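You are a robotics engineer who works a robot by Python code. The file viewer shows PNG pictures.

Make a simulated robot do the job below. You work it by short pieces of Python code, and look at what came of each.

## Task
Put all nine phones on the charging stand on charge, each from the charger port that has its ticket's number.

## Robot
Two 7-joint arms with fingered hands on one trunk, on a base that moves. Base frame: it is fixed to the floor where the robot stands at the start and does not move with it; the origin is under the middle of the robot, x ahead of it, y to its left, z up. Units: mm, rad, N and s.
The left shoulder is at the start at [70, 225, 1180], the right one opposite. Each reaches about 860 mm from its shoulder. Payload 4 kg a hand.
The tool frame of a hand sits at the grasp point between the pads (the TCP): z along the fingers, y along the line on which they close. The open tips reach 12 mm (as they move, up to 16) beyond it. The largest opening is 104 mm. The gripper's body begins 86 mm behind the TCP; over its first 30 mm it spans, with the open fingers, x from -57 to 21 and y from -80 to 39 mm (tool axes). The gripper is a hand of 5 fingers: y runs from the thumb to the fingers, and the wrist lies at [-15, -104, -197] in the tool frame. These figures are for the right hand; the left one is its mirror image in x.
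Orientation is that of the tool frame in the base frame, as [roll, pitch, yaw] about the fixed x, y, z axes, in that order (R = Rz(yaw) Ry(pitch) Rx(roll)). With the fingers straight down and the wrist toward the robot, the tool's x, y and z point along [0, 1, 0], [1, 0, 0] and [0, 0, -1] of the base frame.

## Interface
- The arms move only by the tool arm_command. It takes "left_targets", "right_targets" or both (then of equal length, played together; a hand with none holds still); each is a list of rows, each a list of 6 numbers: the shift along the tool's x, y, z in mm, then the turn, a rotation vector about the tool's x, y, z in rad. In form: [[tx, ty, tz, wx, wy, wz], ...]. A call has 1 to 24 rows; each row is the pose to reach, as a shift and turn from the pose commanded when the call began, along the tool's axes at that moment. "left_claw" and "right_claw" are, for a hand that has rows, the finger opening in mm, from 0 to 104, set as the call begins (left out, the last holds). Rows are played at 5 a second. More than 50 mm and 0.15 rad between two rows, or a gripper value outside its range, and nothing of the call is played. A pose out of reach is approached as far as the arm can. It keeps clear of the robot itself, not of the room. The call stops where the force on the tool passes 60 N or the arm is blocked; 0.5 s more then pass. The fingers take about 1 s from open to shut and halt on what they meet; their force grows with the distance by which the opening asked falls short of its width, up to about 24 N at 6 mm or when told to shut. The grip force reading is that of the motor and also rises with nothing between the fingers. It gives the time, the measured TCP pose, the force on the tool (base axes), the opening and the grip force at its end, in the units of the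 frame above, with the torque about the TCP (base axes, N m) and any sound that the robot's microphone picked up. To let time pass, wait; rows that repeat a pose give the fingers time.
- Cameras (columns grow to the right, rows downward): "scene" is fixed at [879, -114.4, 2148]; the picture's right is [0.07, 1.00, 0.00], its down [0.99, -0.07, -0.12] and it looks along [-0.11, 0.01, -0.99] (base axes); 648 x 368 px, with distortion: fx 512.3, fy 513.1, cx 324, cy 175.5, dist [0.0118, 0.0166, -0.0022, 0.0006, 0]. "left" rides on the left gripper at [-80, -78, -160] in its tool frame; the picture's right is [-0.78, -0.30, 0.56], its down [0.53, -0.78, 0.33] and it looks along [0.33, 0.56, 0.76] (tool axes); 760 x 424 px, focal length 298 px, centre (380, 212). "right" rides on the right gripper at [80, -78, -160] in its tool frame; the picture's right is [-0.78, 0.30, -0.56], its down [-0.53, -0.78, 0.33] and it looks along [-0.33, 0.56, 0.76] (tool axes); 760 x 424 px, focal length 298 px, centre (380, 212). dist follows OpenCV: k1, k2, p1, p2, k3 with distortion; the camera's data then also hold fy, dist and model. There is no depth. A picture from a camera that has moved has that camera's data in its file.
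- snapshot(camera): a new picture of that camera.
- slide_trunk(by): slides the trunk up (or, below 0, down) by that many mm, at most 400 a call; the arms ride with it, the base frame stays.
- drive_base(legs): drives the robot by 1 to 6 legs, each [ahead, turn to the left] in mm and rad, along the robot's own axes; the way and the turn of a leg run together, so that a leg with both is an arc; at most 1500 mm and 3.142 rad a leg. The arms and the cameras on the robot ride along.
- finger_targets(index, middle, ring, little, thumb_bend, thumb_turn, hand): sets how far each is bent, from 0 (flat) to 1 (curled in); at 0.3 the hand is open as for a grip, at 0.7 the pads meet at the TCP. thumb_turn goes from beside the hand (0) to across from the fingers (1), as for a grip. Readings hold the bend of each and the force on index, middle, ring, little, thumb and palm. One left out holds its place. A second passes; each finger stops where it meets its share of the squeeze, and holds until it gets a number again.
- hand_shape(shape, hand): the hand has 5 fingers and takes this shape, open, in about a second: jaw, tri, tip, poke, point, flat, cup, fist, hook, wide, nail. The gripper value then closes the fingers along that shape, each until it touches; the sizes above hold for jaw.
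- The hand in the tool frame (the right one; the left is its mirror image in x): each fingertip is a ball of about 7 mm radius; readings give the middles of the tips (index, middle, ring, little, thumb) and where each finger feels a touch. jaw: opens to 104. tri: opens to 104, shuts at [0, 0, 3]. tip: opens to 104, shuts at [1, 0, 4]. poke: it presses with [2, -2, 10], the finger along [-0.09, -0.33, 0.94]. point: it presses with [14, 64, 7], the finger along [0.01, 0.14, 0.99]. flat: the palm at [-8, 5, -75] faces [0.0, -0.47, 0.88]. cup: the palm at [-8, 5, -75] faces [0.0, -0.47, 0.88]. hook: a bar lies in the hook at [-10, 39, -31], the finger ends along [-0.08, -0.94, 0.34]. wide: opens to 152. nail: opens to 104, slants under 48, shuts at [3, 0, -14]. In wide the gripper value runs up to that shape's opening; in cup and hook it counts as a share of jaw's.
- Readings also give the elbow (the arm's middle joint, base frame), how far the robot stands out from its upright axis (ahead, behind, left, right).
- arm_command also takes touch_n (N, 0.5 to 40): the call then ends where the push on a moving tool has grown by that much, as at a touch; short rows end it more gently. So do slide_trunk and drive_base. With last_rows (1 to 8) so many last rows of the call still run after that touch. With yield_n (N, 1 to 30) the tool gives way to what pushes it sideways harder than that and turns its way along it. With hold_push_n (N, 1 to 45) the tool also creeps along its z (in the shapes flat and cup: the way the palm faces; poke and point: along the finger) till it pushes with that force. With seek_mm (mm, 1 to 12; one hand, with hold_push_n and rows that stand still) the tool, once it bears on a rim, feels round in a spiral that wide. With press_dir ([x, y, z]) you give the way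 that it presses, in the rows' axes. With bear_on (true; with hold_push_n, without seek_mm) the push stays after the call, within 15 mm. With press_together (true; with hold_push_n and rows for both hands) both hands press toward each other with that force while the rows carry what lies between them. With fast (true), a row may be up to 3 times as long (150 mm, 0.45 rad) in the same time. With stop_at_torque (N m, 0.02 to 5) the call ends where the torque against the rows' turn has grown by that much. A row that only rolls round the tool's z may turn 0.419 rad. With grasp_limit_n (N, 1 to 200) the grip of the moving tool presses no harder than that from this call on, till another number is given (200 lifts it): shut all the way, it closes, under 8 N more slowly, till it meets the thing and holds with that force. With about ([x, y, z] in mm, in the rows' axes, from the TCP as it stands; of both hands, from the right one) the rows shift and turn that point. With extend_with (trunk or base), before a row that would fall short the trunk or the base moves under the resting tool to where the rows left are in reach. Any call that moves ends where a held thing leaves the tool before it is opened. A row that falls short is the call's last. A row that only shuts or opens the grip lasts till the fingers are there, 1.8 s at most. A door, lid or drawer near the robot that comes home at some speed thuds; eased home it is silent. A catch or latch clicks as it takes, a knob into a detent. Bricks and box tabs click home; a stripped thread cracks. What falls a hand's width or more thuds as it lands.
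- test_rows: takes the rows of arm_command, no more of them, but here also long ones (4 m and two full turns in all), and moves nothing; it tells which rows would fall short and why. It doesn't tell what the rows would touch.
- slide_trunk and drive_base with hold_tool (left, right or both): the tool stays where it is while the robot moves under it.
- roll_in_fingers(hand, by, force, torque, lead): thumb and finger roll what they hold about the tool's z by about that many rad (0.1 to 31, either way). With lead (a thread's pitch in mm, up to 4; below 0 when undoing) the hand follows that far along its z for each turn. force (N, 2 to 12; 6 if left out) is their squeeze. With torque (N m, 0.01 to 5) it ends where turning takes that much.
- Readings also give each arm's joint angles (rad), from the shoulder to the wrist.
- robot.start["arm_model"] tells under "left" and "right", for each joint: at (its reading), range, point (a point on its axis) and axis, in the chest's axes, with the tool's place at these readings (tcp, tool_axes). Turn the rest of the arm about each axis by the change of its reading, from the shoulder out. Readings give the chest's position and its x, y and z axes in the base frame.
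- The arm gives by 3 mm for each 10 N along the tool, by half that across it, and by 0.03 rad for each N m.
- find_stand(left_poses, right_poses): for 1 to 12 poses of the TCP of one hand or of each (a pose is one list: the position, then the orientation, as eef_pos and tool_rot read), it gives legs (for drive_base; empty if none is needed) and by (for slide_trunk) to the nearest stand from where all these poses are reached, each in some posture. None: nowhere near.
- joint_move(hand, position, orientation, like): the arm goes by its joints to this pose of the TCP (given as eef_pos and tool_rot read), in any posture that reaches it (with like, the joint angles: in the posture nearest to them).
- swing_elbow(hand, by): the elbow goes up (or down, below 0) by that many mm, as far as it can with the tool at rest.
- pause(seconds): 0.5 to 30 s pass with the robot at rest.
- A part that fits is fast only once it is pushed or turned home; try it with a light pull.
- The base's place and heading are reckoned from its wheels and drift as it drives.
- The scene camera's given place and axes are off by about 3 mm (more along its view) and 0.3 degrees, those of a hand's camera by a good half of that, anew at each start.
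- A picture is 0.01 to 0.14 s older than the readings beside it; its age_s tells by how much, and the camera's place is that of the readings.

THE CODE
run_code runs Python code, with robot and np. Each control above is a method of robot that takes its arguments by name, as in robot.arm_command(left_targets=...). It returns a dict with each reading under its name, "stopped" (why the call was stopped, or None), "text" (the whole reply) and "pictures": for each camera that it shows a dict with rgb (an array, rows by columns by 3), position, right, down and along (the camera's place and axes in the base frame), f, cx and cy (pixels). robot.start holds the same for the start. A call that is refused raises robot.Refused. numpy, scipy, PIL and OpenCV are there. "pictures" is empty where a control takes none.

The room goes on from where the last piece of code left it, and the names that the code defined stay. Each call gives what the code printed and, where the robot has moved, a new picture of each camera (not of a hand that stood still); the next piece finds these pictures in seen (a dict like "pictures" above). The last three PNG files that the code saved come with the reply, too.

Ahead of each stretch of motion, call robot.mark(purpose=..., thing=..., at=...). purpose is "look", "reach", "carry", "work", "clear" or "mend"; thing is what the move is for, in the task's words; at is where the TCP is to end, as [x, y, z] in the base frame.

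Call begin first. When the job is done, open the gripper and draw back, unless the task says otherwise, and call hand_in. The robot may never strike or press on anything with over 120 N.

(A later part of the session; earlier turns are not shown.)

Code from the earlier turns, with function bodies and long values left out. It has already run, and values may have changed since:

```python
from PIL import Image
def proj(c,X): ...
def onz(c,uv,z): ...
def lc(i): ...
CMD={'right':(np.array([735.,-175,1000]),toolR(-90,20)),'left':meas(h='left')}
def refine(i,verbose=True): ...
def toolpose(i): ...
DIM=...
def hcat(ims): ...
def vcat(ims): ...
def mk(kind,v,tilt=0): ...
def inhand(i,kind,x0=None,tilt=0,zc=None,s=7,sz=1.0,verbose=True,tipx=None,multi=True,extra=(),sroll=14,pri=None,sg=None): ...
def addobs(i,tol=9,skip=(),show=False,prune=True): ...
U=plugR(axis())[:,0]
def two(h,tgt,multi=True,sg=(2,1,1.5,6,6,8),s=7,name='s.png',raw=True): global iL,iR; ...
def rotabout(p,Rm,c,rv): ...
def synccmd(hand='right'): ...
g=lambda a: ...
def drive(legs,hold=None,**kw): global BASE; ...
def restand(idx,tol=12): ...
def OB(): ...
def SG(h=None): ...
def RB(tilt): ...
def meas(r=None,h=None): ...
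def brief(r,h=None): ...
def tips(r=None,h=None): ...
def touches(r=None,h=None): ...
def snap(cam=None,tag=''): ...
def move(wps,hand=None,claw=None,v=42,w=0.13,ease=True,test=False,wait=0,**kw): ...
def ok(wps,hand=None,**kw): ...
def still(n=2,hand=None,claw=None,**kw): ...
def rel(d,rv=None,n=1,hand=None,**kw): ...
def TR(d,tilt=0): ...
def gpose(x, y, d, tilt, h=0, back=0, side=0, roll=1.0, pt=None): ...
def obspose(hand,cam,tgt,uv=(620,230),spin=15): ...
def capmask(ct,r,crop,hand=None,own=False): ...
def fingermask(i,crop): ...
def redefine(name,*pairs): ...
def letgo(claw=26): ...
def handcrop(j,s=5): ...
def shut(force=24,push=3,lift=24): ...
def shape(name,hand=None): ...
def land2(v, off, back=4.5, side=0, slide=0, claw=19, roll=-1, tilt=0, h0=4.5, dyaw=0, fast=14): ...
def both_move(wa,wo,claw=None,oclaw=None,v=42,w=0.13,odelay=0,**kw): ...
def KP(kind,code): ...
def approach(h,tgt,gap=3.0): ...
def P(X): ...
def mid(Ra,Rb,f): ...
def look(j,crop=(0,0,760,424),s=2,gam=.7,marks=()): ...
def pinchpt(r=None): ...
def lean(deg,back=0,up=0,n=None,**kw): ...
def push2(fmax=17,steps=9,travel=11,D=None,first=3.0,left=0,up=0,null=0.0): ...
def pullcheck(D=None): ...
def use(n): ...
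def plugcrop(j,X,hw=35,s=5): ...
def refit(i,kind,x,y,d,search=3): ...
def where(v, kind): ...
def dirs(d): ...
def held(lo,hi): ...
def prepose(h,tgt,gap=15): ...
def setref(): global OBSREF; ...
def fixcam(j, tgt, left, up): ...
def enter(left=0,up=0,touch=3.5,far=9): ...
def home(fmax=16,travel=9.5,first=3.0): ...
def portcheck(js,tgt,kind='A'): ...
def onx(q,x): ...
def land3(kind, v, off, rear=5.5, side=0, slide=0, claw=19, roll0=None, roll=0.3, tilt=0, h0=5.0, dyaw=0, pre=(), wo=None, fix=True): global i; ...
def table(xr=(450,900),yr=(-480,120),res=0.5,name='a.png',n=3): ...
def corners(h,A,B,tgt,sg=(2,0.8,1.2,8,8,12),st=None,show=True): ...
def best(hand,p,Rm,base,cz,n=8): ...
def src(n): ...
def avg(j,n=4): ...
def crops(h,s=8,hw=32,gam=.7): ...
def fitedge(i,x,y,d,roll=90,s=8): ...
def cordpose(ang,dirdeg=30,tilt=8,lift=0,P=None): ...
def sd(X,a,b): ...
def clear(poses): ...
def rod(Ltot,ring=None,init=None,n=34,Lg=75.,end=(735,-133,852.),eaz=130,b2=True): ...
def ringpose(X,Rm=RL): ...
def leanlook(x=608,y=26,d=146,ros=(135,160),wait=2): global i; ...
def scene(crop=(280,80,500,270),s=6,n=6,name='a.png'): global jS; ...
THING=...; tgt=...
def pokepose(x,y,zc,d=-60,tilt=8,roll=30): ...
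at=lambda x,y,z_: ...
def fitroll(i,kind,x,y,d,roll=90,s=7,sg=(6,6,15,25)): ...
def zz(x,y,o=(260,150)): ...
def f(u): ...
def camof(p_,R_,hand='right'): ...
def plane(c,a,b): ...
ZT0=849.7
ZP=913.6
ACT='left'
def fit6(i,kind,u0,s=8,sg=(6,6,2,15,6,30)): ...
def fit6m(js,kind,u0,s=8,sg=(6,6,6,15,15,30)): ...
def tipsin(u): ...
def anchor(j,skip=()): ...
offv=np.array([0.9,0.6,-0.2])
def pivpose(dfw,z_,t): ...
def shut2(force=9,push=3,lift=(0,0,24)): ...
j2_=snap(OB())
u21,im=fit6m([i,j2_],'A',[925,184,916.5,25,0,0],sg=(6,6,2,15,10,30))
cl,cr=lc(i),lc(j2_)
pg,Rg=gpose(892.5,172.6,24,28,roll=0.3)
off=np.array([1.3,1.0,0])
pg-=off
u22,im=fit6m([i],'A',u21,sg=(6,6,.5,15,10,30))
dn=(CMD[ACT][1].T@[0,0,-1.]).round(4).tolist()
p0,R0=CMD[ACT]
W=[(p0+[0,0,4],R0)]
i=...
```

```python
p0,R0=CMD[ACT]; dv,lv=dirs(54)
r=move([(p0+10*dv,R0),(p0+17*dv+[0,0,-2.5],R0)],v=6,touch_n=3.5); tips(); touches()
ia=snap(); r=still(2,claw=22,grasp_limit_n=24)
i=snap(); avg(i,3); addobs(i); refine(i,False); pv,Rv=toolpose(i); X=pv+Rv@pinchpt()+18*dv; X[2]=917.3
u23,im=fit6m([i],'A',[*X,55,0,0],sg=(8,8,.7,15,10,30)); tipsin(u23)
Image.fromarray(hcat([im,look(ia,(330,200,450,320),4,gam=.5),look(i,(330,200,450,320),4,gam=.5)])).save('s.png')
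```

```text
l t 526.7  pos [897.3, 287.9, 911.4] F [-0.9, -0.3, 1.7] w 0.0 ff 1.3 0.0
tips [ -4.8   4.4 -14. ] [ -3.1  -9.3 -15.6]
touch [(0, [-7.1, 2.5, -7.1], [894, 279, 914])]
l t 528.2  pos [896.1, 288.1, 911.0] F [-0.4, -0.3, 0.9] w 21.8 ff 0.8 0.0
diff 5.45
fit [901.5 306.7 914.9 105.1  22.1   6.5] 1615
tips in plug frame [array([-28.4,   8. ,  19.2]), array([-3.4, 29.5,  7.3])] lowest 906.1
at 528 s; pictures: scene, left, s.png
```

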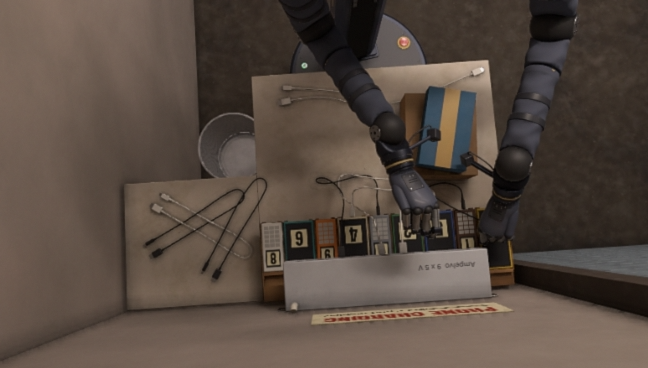

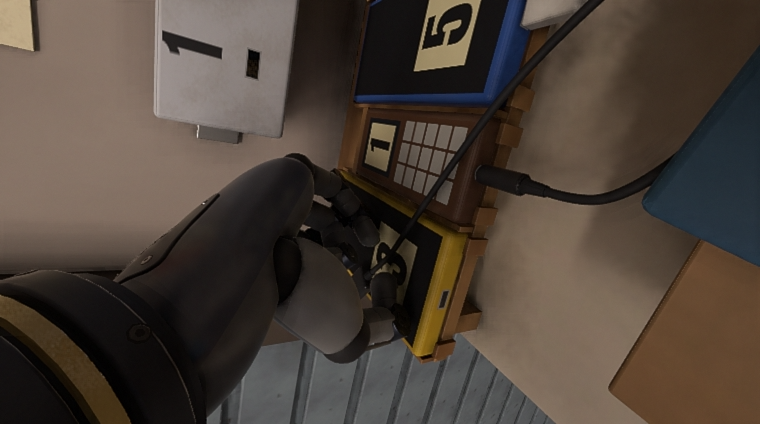

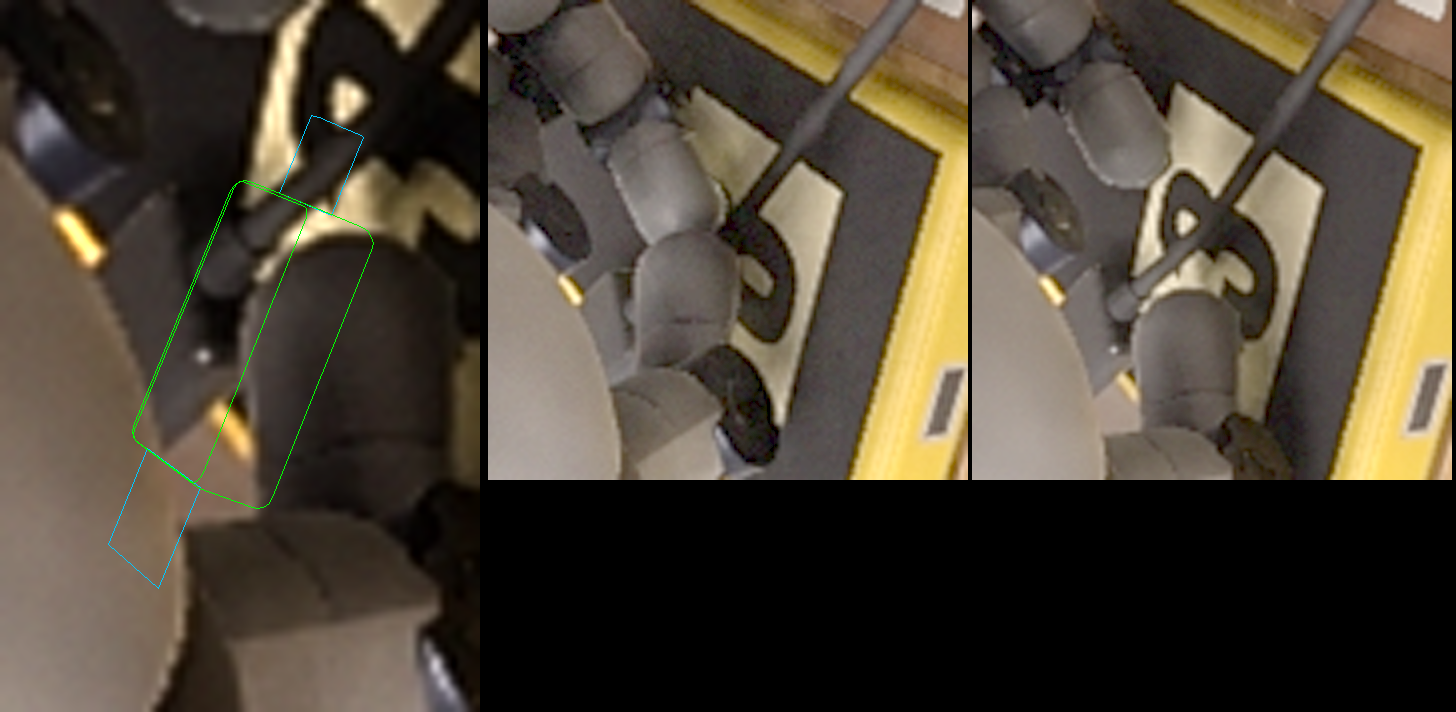

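```python
X=pv+Rv@pinchpt()+33*dv; X[2]=917.3; print(X)
u23,im=fit6m([i],'A',[*X,50,0,0],sg=(5,5,.5,10,5,10)); tipsin(u23)
Image.fromarray(im).save('s.png'); scene((450,190,540,270),10)
```

```text
[909.69 309.16 917.3 ]
fit [910.  309.2 917.8  51.5  -0.2  -0.6] 669
tips in plug frame [array([-32. , -18.8,   4.7]), array([-34.4,  16.2,   5.7])] lowest 913.8
at 528 s; pictures: s.png, a.png
```

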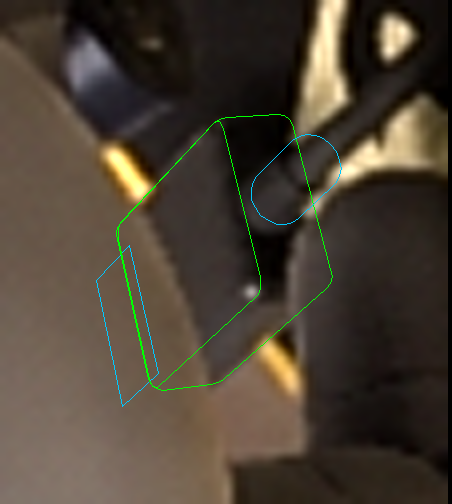

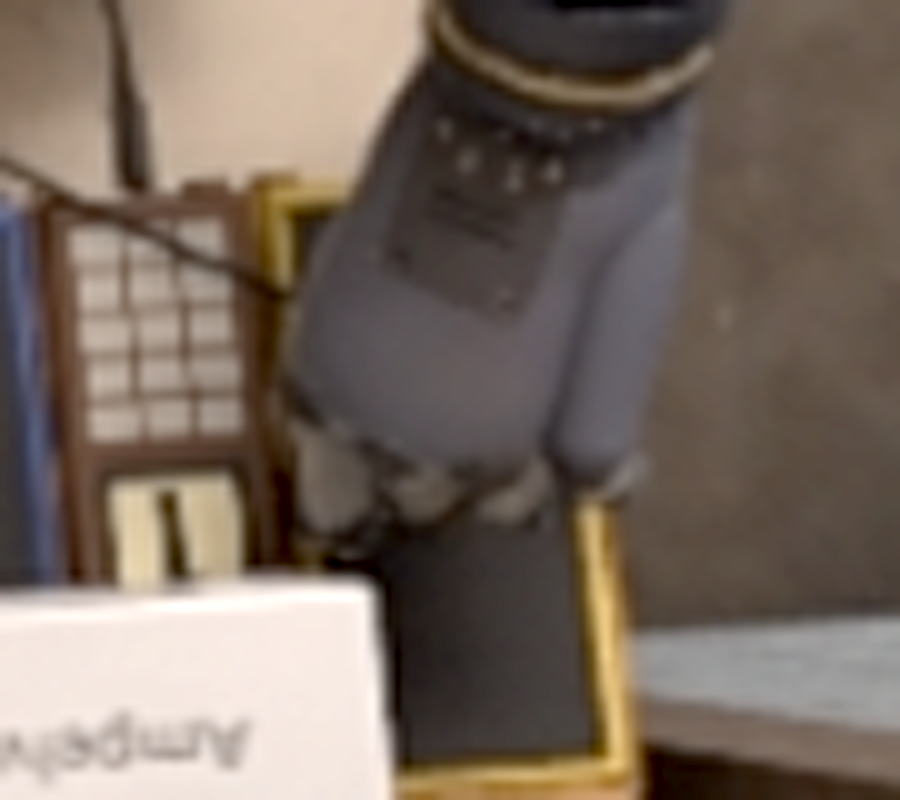

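```python
CMD[ACT]=(synccmd(ACT),meas(None,ACT)[1]); p0,R0=CMD[ACT]; pv,Rv=toolpose(i); off=pv-meas()[0]+[0.3,-0.2,0]; print(off)
v=np.array([910,309.2,51.5]); back=DIM['A']['L']/2-6.0-8*np.sin(np.radians(34))
pg,Rg=gpose(*v,34,back=back,roll=0.3); pg[:2]-=off[:2]; print(pg,(pg+Rg@[-80,-78,-160]).round())
robot.mark(purpose='reach',thing=THING,at=pg.round(0).tolist())
W=[(p0+[0,0,4]+(pg-p0)*[.15,.15,0],mid(R0,Rg,.3)),(pg+[0,0,6]-6*dv,Rg),(pg+[0,0,4],Rg)]
assert ok(W)
r=move(W,v=8,w=0.08)
i=snap(); avg(i,3); addobs(i); refine(i,False); u24,im=fit6m([i],'A',u23,sg=(5,5,.5,10,5,10)); tipsin(u24); e=where(u24[[0,1,3]],'A')
dv,lv=dirs(u24[3]); c=dv*float(np.clip(6.5-e[0],-3,3))*.8-lv*float(np.clip(e[1]+0.5,-3,3))*.8
r=move([(pg+c+[0,0,2.5],Rg),(pg+c+[0,0,-4],Rg)],v=4,ease=False,touch_n=2.0); tips(); touches()
i=snap(); avg(i,3); addobs(i); refine(i,False); u24,im2=fit6m([i],'A',u24,sg=(5,5,.5,10,5,10)); tipsin(u24); e=where(u24[[0,1,3]],'A')
Image.fromarray(hcat([im,im2])).save('s.png')
```

```text
cmd-meas [ 0.   0.4 -0.3] my cmd-meas [0.6 0.4 2.1]
[0.32 1.22 0.55]
[913.51 311.5  910.31] [755. 238. 998.]
l t 529.5  pos [913.8, 311.4, 915.2] F [-0.1, -0.4, 0.1] w 21.8 ff 0.0 0.0
diff 8.1
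fit [910.8 309.7 917.8  52.2   1.6   4. ] 973
tips in plug frame [array([ -6.6, -16.9,   9.9]), array([-5.2, 20. ,  8.7])] lowest 913.1
pads from rear, side, height [ 5.7 -0.9 13.4]
l t 530.7 stopped in row 3 touch pos [914.0, 311.8, 912.4] F [0.3, 0.5, 0.3] w 21.9 ff 0.4 0.2
tips [ -3.4  17.5 -14.8] [ -2.  -19.4 -15.4]
touch [(0, [-6.3, 14.4, -5.9], [920, 296, 914])]
diff 5.33
fit [910.7 309.6 917.8  51.9   1.5   6.2] 774
tips in plug frame [array([ -5.9, -17. ,   7.8]), array([-4.6, 19.8,  5.1])] lowest 912.9
pads from rear, side, height [ 6.5 -0.7 10.6]
at 531 s; pictures: scene, left, s.png
```

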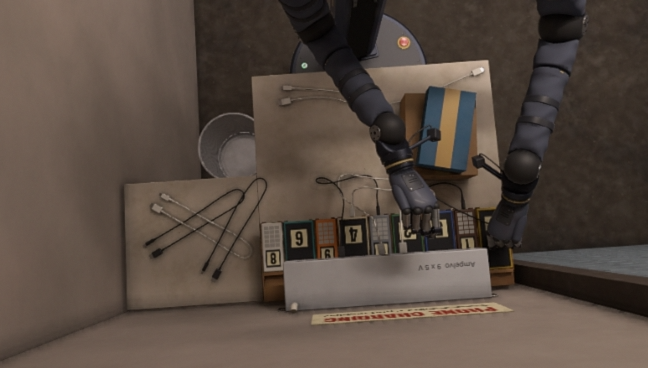

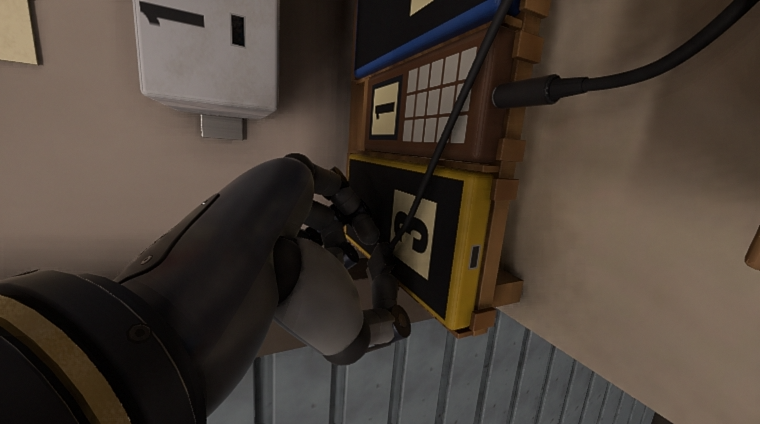

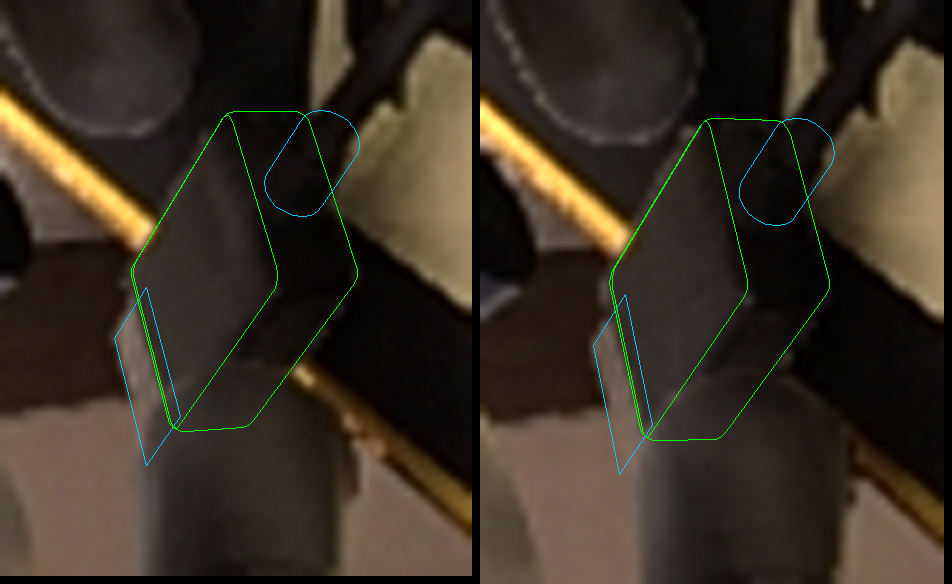

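```python
CMD[ACT]=(synccmd(ACT),meas(None,ACT)[1]); ZT=ZT0
ic=shut2(22,4,(-10,-12,22))
h=inhand(ic,'A',tilt=34,x0=[0.,-.8,-6.5,0,0,0],pri=np.array([0.,-.8,-6.5,0,0,0.]),sg=[3,.8,1.5,6,6,8],multi=False); Image.fromarray(h['im']).save('t.png')
```

```text
cmd-meas [ 0.2  0.4 -0.9] my cmd-meas [ 0.1 -0.   0. ]
l t 531.4  pos [914.2, 312.0, 912.0] F [-0.2, 0.2, 2.9] w 22.1 ff 1.8 2.0
l t 532.3  pos [914.7, 311.9, 912.1] F [0.8, 0.1, 3.1] w 15.7 ff 3.4 1.3
tips [ -3.2  13.1 -15.5] [ -1.8 -15.7 -16.2]
touch [(0, [-6.0, 8.1, -10.0], [914, 299, 917]), (4, [-4.0, -8.9, -12.9], [901, 309, 920])]
l t 533.2  pos [916.1, 311.7, 913.3] F [1.4, 0.5, 4.9] w 11.3 ff 20.2 17.2
tips [ -5.5  11.3 -14.1] [ -3.1 -13.9 -15.6]
touch [(0, [-2.2, 8.4, -8.8], [918, 301, 919]), (4, [-1.5, -9.9, -11.3], [904, 312, 922])]
l t 534.5  pos [904.5, 301.0, 929.4] F [0.3, -0.3, 0.3] w 10.7 ff 8.1 7.9
tips [ -2.2  11.5 -14.3] [ -3.1 -13.9 -15.6]
touch [(0, [-2.5, 6.9, -12.0], [904, 290, 938]), (4, [-2.5, -9.2, -11.3], [892, 300, 937])]
inhand 724 [-1.91 -0.63 -6.32  0.83  2.41 -2.23] prior [ 0.  -0.8 -6.5] tip [15.29 -0.92  4.25] cost 49
at 535 s; pictures: scene, left, s.png, t.png
```

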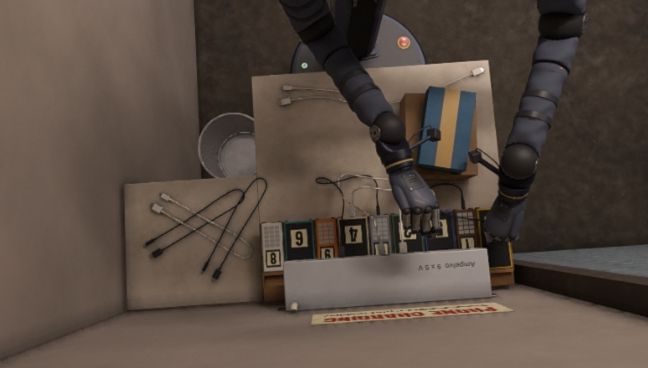

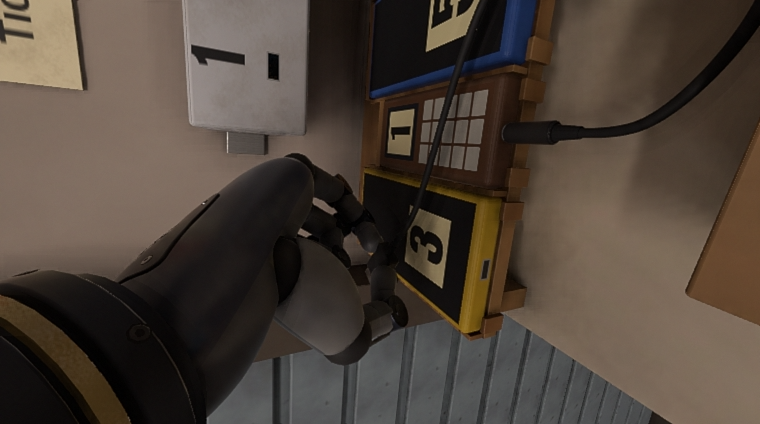

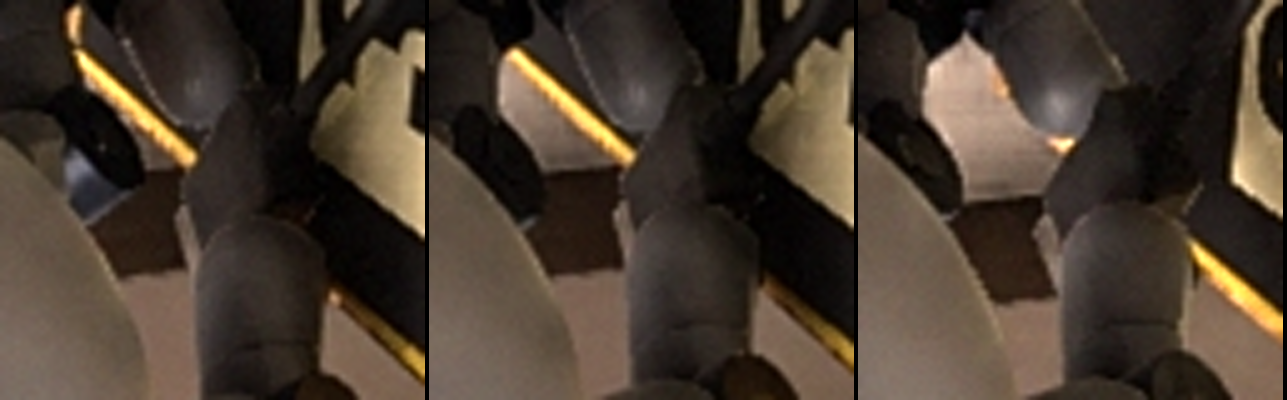

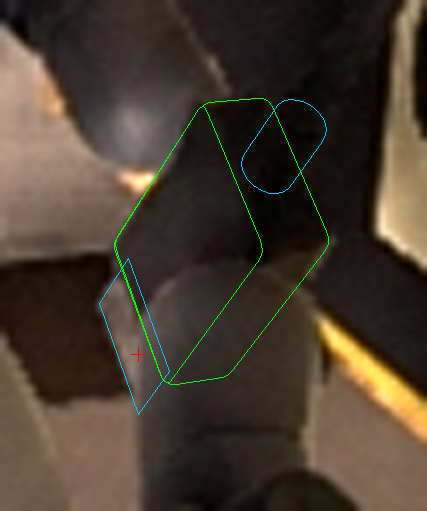

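```python
h=mk('A',np.array([-1.5,-0.8,-6.3,0,2,-1.]),34)
pp,Rp_=prepose(h,tgt,9); pp=pp-offv; print(pp)
W=[(np.array([889,262,966.]),TR(34,34)),(np.array([893,212,986.]),TR(11,34)),(pp-5*U,Rp_),(pp,Rp_)]
r=move(W,v=20,w=0.12); tips(); touches(); h=two(h,tgt,multi=False)
```

```text
[909.35 186.75 990.18]
l t 536.8  pos [908.0, 186.5, 985.7] F [0.1, 0.4, 0.2] w 10.2 ff 7.7 7.7
tips [ -3.5  11.4 -14.2] [ -1.8 -13.6 -13.5]
touch [(0, [0.6, 6.2, -9.3], [903, 180, 994]), (4, [2.3, -9.9, -7.3], [906, 196, 993])]
fit2 [-2.36 -0.34 -6.12  2.96  4.83  0.99] tip [15.26 -1.38  3.71] cost 436
tip vs socket (in,left,up) [-11.7   0.4  -2.9] roll,pitch-up,yaw [1.4 3.6 2.6]
['p6', 't7', 't2', 't1'] 1
at 537 s; pictures: scene, left, s.png
```

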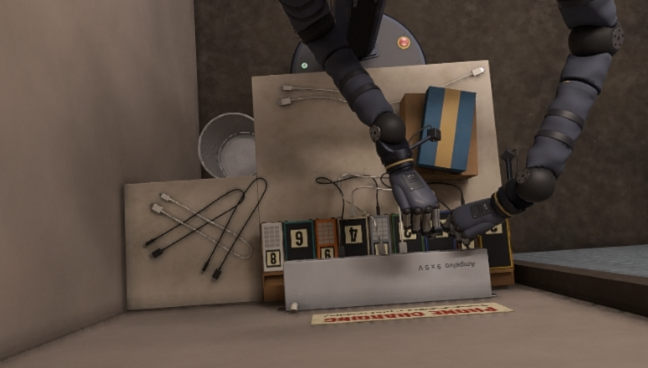

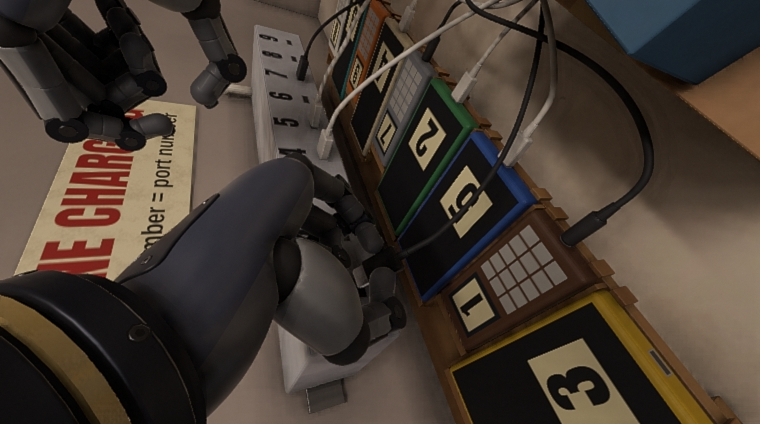

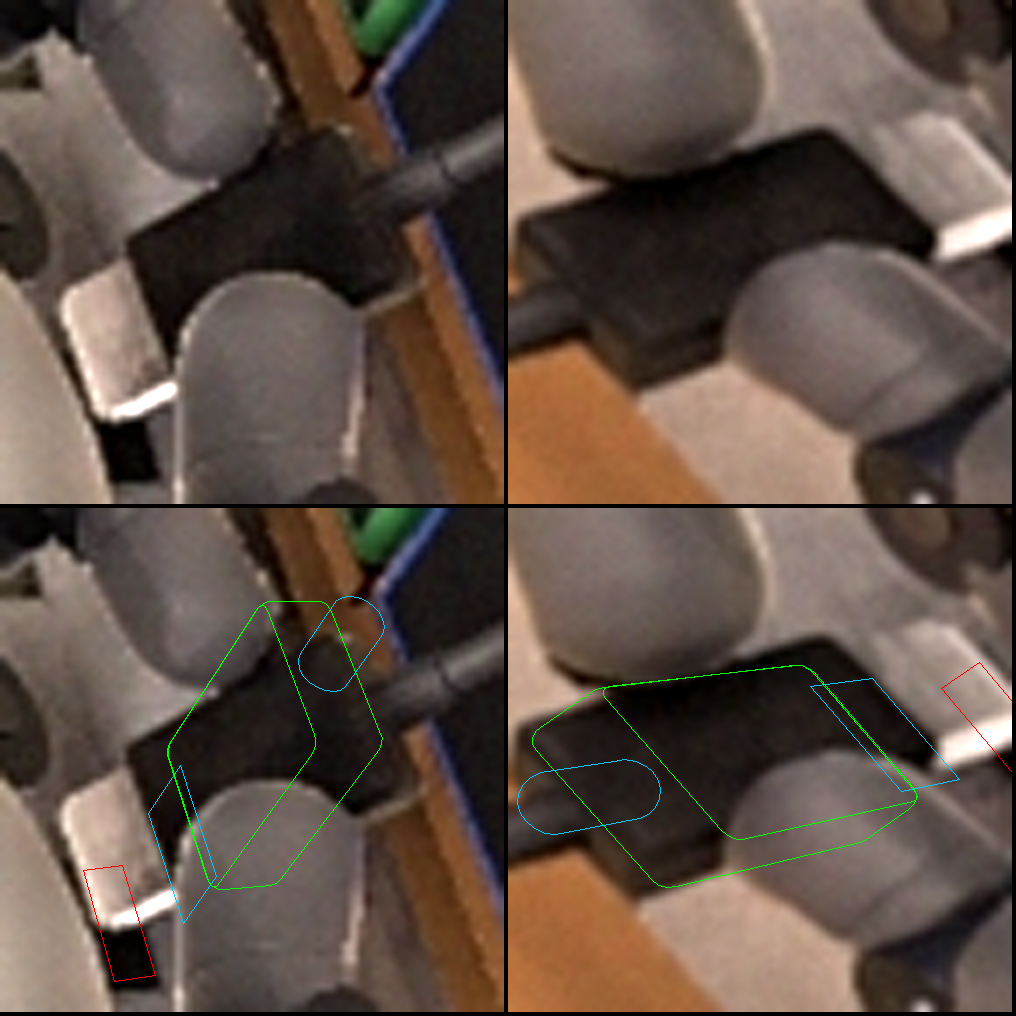

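```python
p0,R0=CMD[ACT]; pgd=pg+[-4,-4,0]
W=[(np.array([893,212,980.]),TR(11,33)),(np.array([890,262,950.]),TR(36,33)),(pgd+[-2,-3,16],Rg),(pgd+[0,0,9],Rg)]
robot.mark(purpose='mend',thing='take the '+THING+' anew',at=pgd.round(0).tolist())
r=move(W,v=22,w=0.12); tips(); touches()
if held(7,13):
    r=move([(pgd+[0,0,3],Rg),(pgd+[0,0,-3],Rg)],v=4,ease=False,touch_n=3.0); tips(); touches(); ia=snap()
    r=still(2,claw=21,grasp_limit_n=24)
ZT=ZP; i=snap(); avg(i,3); addobs(i); refine(i,False); pv,Rv=toolpose(i); X=pv+Rv@pinchpt()+5*dv; X[2]=917.5
u25,im=fit6m([i],'A',[*X,52,0,0],sg=(5,5,.7,10,8,25)); tipsin(u25); e=where(u25[[0,1,3]],'A')
Image.fromarray(hcat([im,look(i,(330,200,450,320),4,gam=.5)])).save('s.png')
```

```text
l t 539.7 stopped in row 10 (left hand): the held thing left the tool; the commanded pose is now the measured one pos [909.4, 306.7, 919.0] F [-0.1, 0.2, 2.9] w 2.0 ff 0.1 0.0
tips [ -4.8   3.9 -16.5] [ -4.1  -6.3 -17.3]
touch None
diff 1.06
fit [903.9 304.3 917.4  52.7   3.1  -3.3] 324
tips in plug frame [array([-6.2, -5.6, 13. ]), array([-5.7,  4.5, 14.6])] lowest 912.5
pads from rear, side, height [ 5.2 -0.2 17.3]
at 540 s; pictures: scene, left, s.png
```

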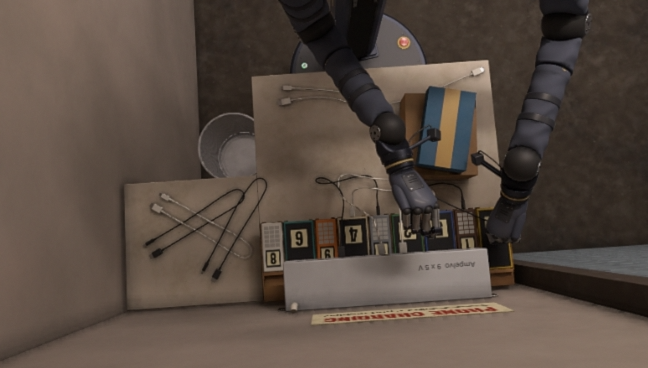

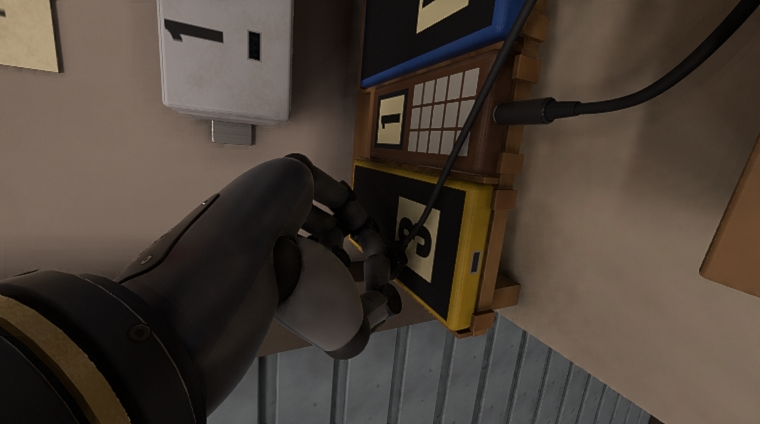

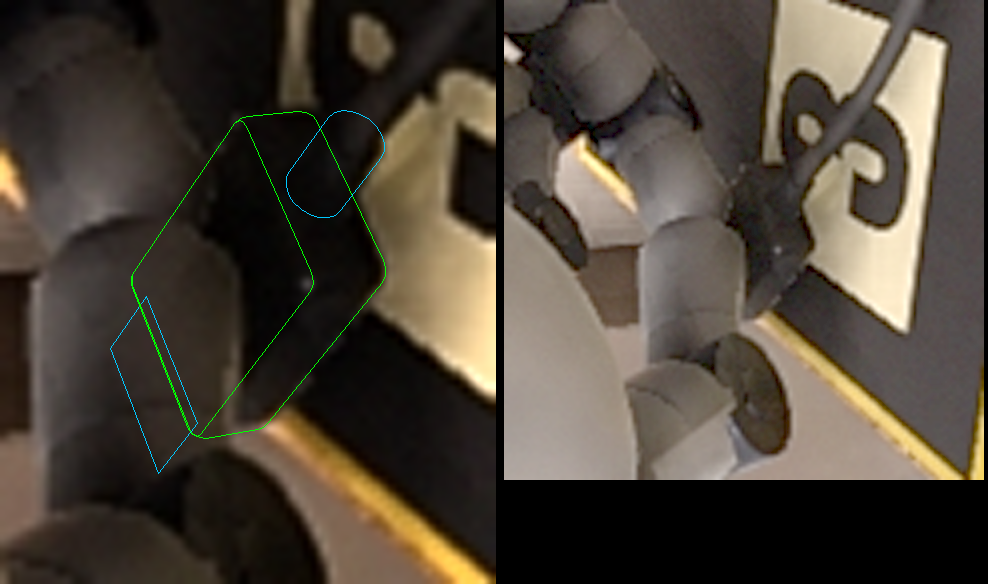

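```python
CMD[ACT]=(synccmd(ACT),meas(None,ACT)[1]); p0,R0=CMD[ACT]
vP=u25[[0,1,3]].copy()
Rt=gpose(*vP,25,roll=0.3)[1]
r=move([(p0+[0,0,8],R0),(p0+[-3,-3,30],Rt)],v=12,claw=18)
r=shape('tip'); print(r['left_fingertips'],r['left_bend'])
r=still(3,claw=22,grasp_limit_n=24); print(r['left_fingertips'],r['left_bend'],r['left_width'])
i=snap(); avg(i,3); addobs(i); refine(i); u26,im=fit6m([i],'A',u25,sg=(5,5,.7,10,8,25)); tipsin(u26)
Image.fromarray(hcat([im,look(i,(280,150,480,370),3,gam=.5)])).save('s.png')
```

```text
cmd-meas [-1.4  1.3 -1.5] my cmd-meas [0. 0. 0.]
l t 541.0  pos [905.6, 305.0, 946.9] F [-0.3, 0.4, 0.4] w 17.8 ff 0.0 0.0
l t 541.9  pos [905.7, 304.7, 946.6] F [0.8, 0.0, -0.5] w 92.1 ff 0.0 0.0
[[0.7, 57.4, 3.2], [9.8, -3.7, -46.9], [25.9, -6.5, -56.2], [35.5, -7.8, -61.8], [-1.1, -57.0, 1.5]] [0.32, 0.93, 0.95, 0.96, 0.34, 0.97]
l t 544.2  pos [905.6, 304.8, 946.6] F [-0.7, -0.3, 0.3] w 21.7 ff 0.0 0.1
[[-0.4, 18.2, 3.7], [9.8, -3.7, -46.9], [24.9, -7.3, -54.6], [36.1, -7.4, -61.2], [0.8, -18.7, 2.7]] [0.61, 0.93, 0.95, 0.96, 0.62, 1.0] 21.7
diff 4.76
pic 730 ['p1', 't1', 's3'] shift [0.5 1.7 0.7] rot [-0.1 -0.   1.9] rms 0.17
fit [904.6 304.  914.9  52.7   1.3   1.6] 2150
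tips in plug frame [array([  4.1, -17.6,  30.5]), array([ 5.1, 19.3, 30.9])] lowest 910.6
at 544 s; pictures: scene, left, s.png
```

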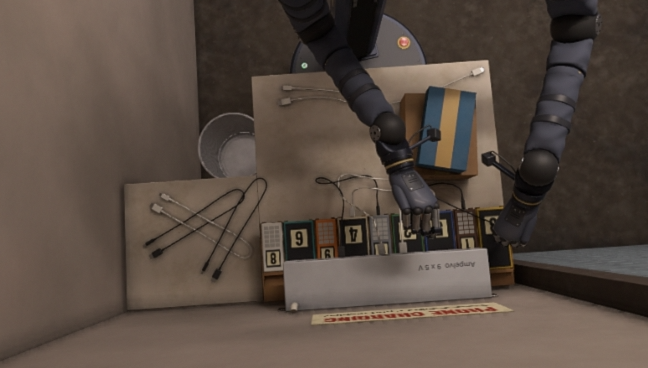

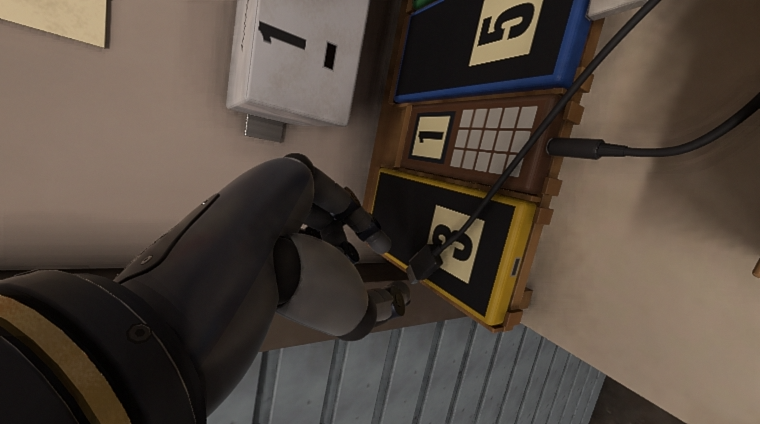

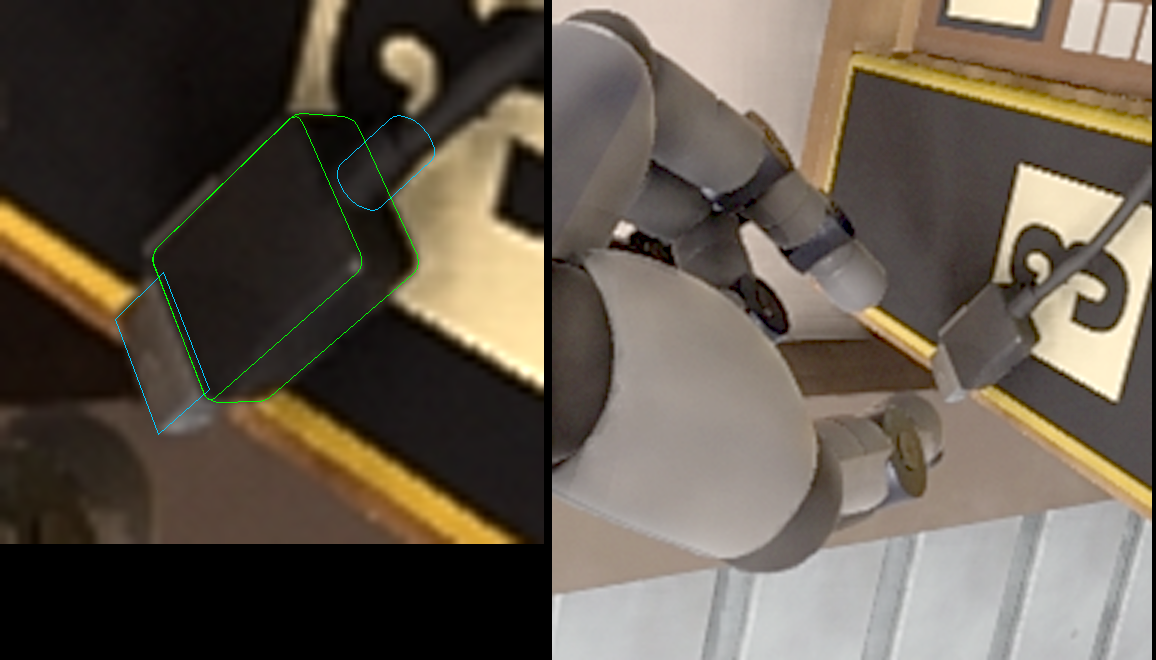

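```python
TIP=np.array([0.2,-0.25,3.2])
def tpose(v,kind,tilt,rear=6.5,side=0,h=0,roll=0.3):
    dv,lv=dirs(v[2]); Rm=gpose(*v,tilt,roll=roll)[1]
    return np.array([v[0],v[1],ZT+7.3+h])-(DIM[kind]['L']/2-rear)*dv+side*lv-Rm@(TIP*[-SG(),1,1]),Rm
vP,off,im=refit(i,'A',*u26[[0,1,3]],search=1.5); dv,lv=dirs(vP[2])
pg,Rg=tpose(vP,'A',25); pg[:2]-=off[:2]; print(pg)
robot.mark(purpose='reach',thing=THING,at=pg.round(0).tolist())
r=move([(pg+[0,0,12],Rg),(pg+[0,0,4],Rg)],v=9)
i=snap(); avg(i,3); addobs(i); refine(i,False); vP,off,im=refit(i,'A',*vP,search=1.5); e=where(vP,'A')
c=dv*float(np.clip(6.5-e[0],-3,3))*.8-lv*float(np.clip(e[1],-3,3))*.8
r=move([(pg+c+[0,0,2.5],Rg),(pg+c+[0,0,-4],Rg)],v=4,ease=False,touch_n=2.0); tips(); touches()
i=snap(); avg(i,3); addobs(i); refine(i,False); vP,off,im2=refit(i,'A',*vP,search=1.5); e=where(vP,'A')
Image.fromarray(hcat([im,im2,look(i,(330,200,450,320),4,gam=.5)])).save('s.png')
```

```text
plug [902.23 302.92  51.61] off [1.23 0.76 0.98]
[896.88 296.58 923.72]
l t 545.4  pos [895.1, 295.3, 927.4] F [-0.6, 0.4, -0.8] w 22.0 ff 0.0 0.0
diff 8.5
plug [902.06 302.97  51.76] off [-0.18  0.07  0.38]
pads from rear, side, height [ 5.2 -0.5 11.7]
l t 546.4 stopped in row 3 touch pos [896.9, 295.9, 925.9] F [-0.3, 1.1, 0.9] w 22.3 ff 0.1 0.4
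tips [-0.4 18.2  3.7] [  0.8 -18.7   2.7]
touch [(4, [-3.4, -21.6, 11.8], [881, 311, 914])]
diff 11.28
plug [901.97 302.6   52.93] off [-0.01  0.14  1.12]
pads from rear, side, height [ 6.7 -0.3 10.6]
at 546 s; pictures: scene, left, s.png
```

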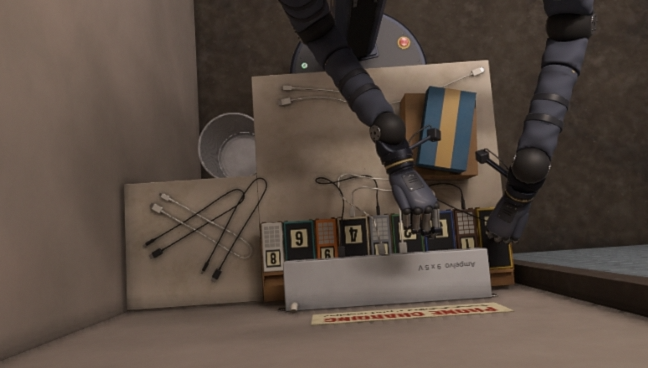

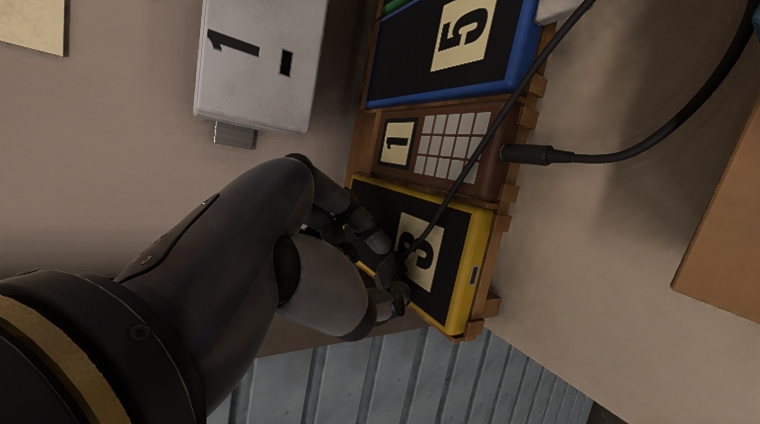

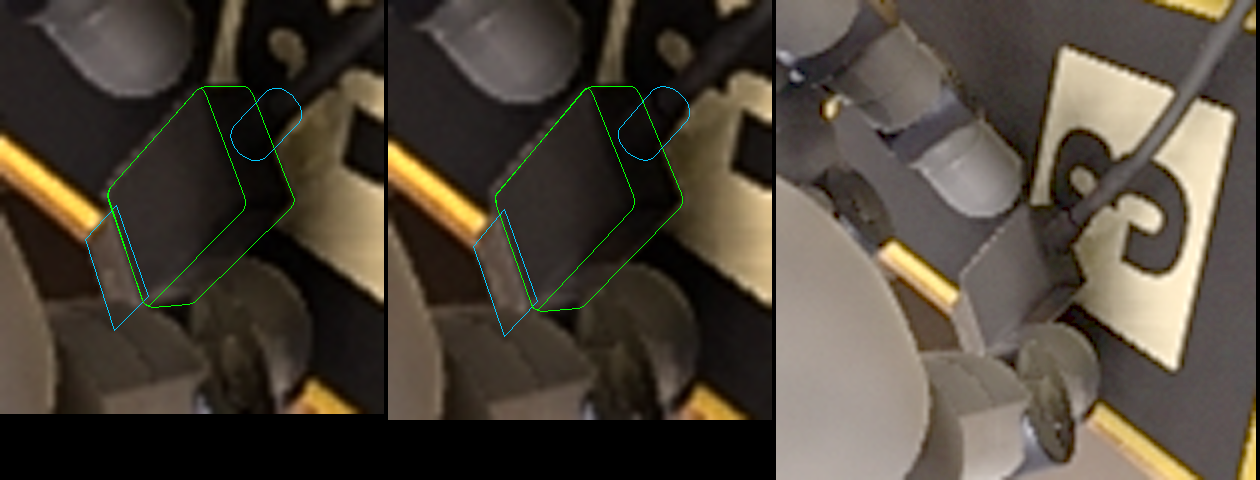

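```python
CMD[ACT]=(synccmd(ACT),meas(None,ACT)[1]); p0,R0=CMD[ACT]; dv,lv=dirs(52)
vP=np.array([902.0,302.8,52.0]); TL=36
back=DIM['A']['L']/2-6.0-8*np.sin(np.radians(TL)); pg,Rg=gpose(*vP,TL,back=back,roll=0.3); pg[:2]-=[0.3,0.3]
print(pg,(pg+Rg@[-80,-78,-160]).round())
r=move([(p0+[0,0,8],mid(R0,Rg,.4))],v=8); r=shape('nail')
r=move([(pg+[0,0,16],Rg),(pg+[0,0,9],Rg)],claw=22,v=6,w=0.06); print(r['left_width'])
if r['left_width']>24: r=still(2)
i=snap(); avg(i,3); addobs(i); refine(i,False); vP,off,im=refit(i,'A',*vP,search=1.5); e=where(vP,'A'); Image.fromarray(im).save('s.png')
```

```text
cmd-meas [0.7 1.  0.6] my cmd-meas [1.  1.3 0. ]
[905.71 306.31 910.54] [746. 229. 993.]
l t 547.3  pos [897.2, 296.1, 933.5] F [0.6, 0.1, 0.0] w 22.3 ff 0.1 0.1
l t 548.2  pos [897.4, 296.2, 933.7] F [-0.2, -0.6, 0.3] w 90.0 ff 0.0 0.0
l t 549.8  pos [906.3, 306.2, 919.0] F [0.4, -0.3, 0.0] w 26.0 ff 0.0 0.0
26.0
l t 550.6  pos [906.4, 306.0, 919.2] F [1.7, 0.1, 0.4] w 22.3 ff 0.1 0.1
diff 3.92
plug [902.65 302.54  51.62] off [1.06 1.18 0.68]
pads from rear, side, height [ 8.4 -0.1 17.5]
at 551 s; pictures: scene, left, s.png
```

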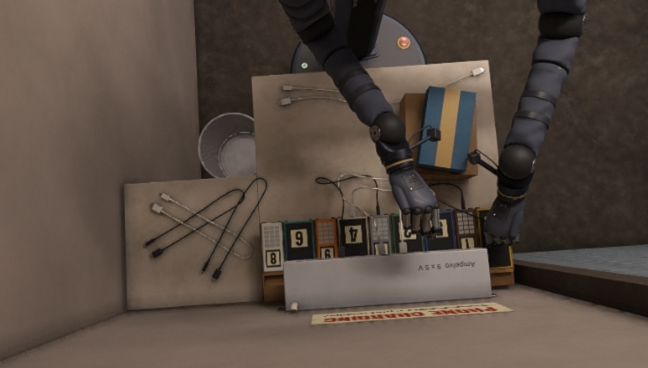

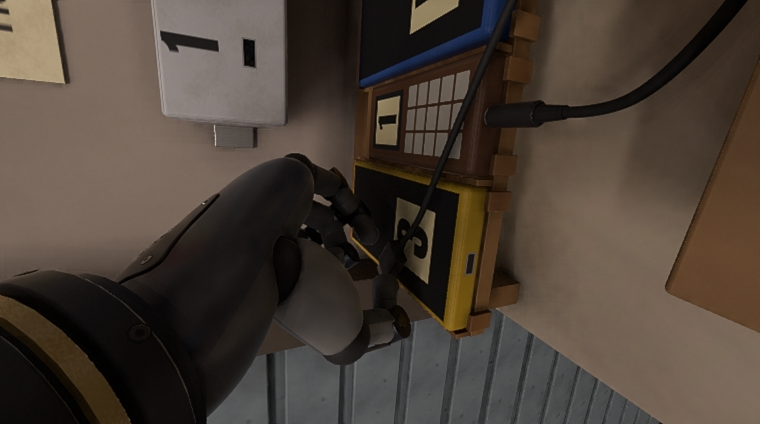

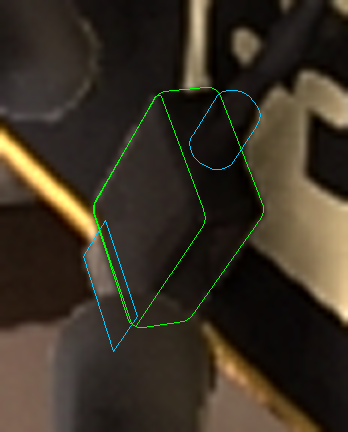

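```python
p0,R0=CMD[ACT]; TL=35; cpt=p0+R0@pinchpt()
p1,R1=rotabout(p0,R0,cpt,np.radians(1.0)*R0[:,1]*SG()); print(np.degrees(np.arcsin(-SG()*R1[2,0]))); p1=p1-1.6*dv
r=move([(p1+[0,0,-4.5],R1),(p1+[0,0,-11],R1)],v=4,ease=False,touch_n=2.0); tips(); touches()
i=snap(); addobs(i); refine(i,False); vP,off,im=refit(i,'A',*vP,search=1.5); e=where(vP,'A')
if r['left_touch'] and any(t_ is not None for t_ in r['left_touch']):
    CMD[ACT]=(synccmd(ACT),meas(None,ACT)[1]); p0,R0=CMD[ACT]; pm=meas()[0]
    r=move([(np.r_[p0[:2],pm[2]+1.0],R0)],v=2,ease=False)
    r=still(2,claw=0,grasp_limit_n=5); tips(); touches(); ia=snap()
    r=still(2,claw=0,grasp_limit_n=22); tips(); touches(); ib=snap()
    p0,R0=CMD[ACT]; r=move([(p0+[0,0,5],R0)],v=2.5,ease=False); tips(); touches(); ic=snap()
    Image.fromarray(hcat([handcrop(j) for j in (ia,ib,ic)])).save('s.png')
```

```text
34.9994500613899
l t 552.0 stopped in row 3 touch pos [906.2, 303.9, 912.7] F [0.1, -0.2, 0.3] w 22.8 ff 0.0 0.5
tips [ -3.2  18.7 -14.1] [ -1.6 -19.2 -14.8]
touch [(4, [-8.3, -13.9, -8.5], [888, 303, 915])]
plug [902.52 302.5   52.17] off [1.44 1.18 0.21]
pads from rear, side, height [6.6 0.2 9.7]
cmd-meas [-1.1  1.  -0.8] my cmd-meas [-1.6  1.   0. ]
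l t 552.6  pos [905.7, 304.5, 912.9] F [0.1, 0.1, -0.3] w 22.8 ff 0.0 0.0
l t 553.9  pos [905.6, 304.4, 913.3] F [-0.2, -0.6, 1.3] w 11.3 ff 3.9 4.0
tips [ -3.2  11.6 -12.7] [ -2.2 -14.5 -15. ]
touch [(0, [-2.2, 7.3, -10.9], [906, 294, 921]), (4, [-1.4, -8.4, -10.5], [894, 304, 921])]
l t 554.8  pos [905.0, 304.0, 914.0] F [-0.7, 0.0, 2.0] w 9.8 ff 19.2 19.3
tips [ -3.2  11.6 -12.7] [ -3.3 -14.2 -15.6]
touch [(0, [-0.2, 7.0, -8.5], [907, 296, 921]), (4, [0.6, -9.1, -6.8], [896, 307, 920])]
l t 555.9  pos [904.9, 305.1, 919.2] F [0.2, -0.2, -0.6] w 9.6 ff 18.9 18.9
tips [ -3.2  11.6 -12.7] [ -3.9 -15.4 -14.3]
touch [(0, [0.0, 7.6, -7.2], [908, 297, 925]), (4, [-1.1, -9.7, -8.6], [894, 306, 926])]
at 556 s; pictures: scene, left, s.png
```

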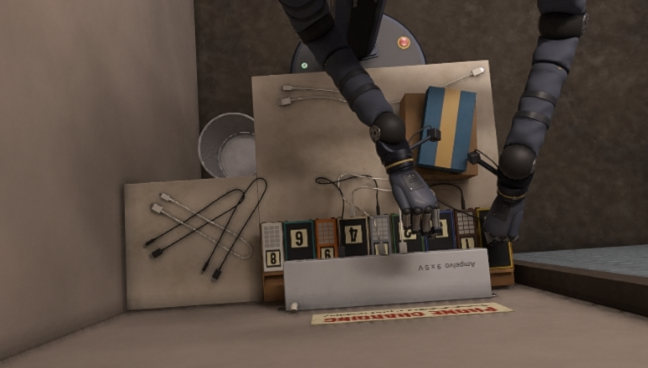

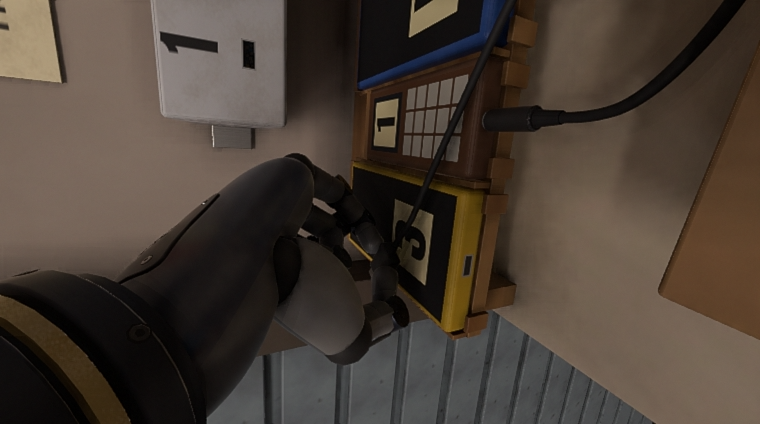

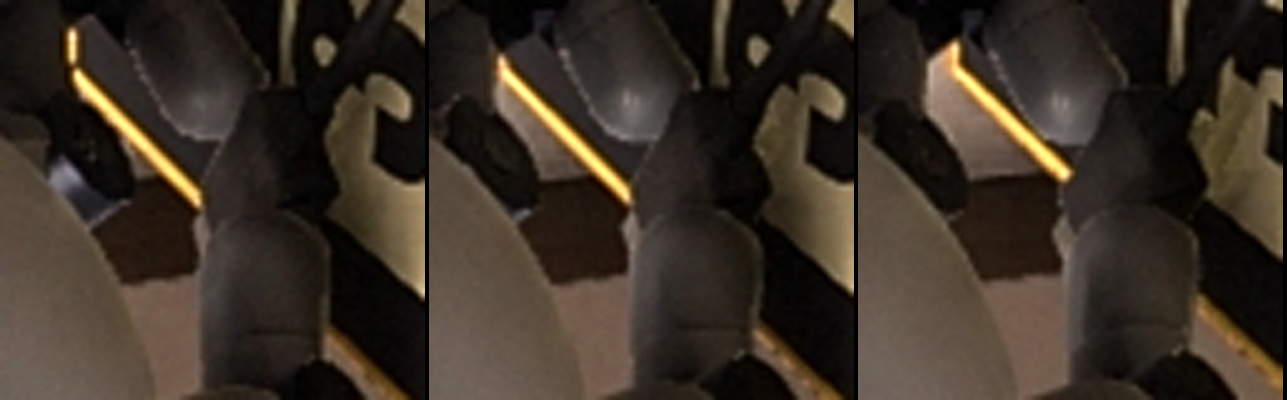

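```python
ZT=ZT0; h=mk('A',np.array([-1.0,-1.2,-4.0,0,2,-1.]),35)
pp,Rp_=prepose(h,tgt,9); pp=pp-offv; print(pp)
p0,R0=CMD[ACT]
robot.mark(purpose='carry',thing=THING,at=pp.round(0).tolist())
W=[(p0+[-4,-6,14],R0),(np.array([892,258,966.]),TR(34,35)),(np.array([896,212,987.]),TR(11,35)),(pp-4*U,Rp_),(pp,Rp_)]
r=move(W,v=20,w=0.12); tips(); touches(); h=two(h,tgt)
```

```text
[907.72 186.34 991.88]
l t 558.3  pos [908.2, 186.7, 994.1] F [0.4, -0.3, 0.2] w 9.3 ff 19.2 19.1
tips [ -3.2  11.6 -12.7] [ -3.  -14.7 -13.4]
touch [(0, [1.2, 6.8, -8.6], [904, 180, 1002]), (4, [-0.4, -9.5, -7.9], [904, 196, 1000])]
fit2 [-1.74 -0.85 -3.69  1.42  4.86 -2.74] tip [15.72 -1.35  6.45] cost 262
tip vs socket (in,left,up) [-8.6 -0.2  2.9] roll,pitch-up,yaw [-2.4  3.8  1.1]
['p6', 't9', 't7', 't2', 't5', 't1'] 2
at 558 s; pictures: scene, left, s.png
```

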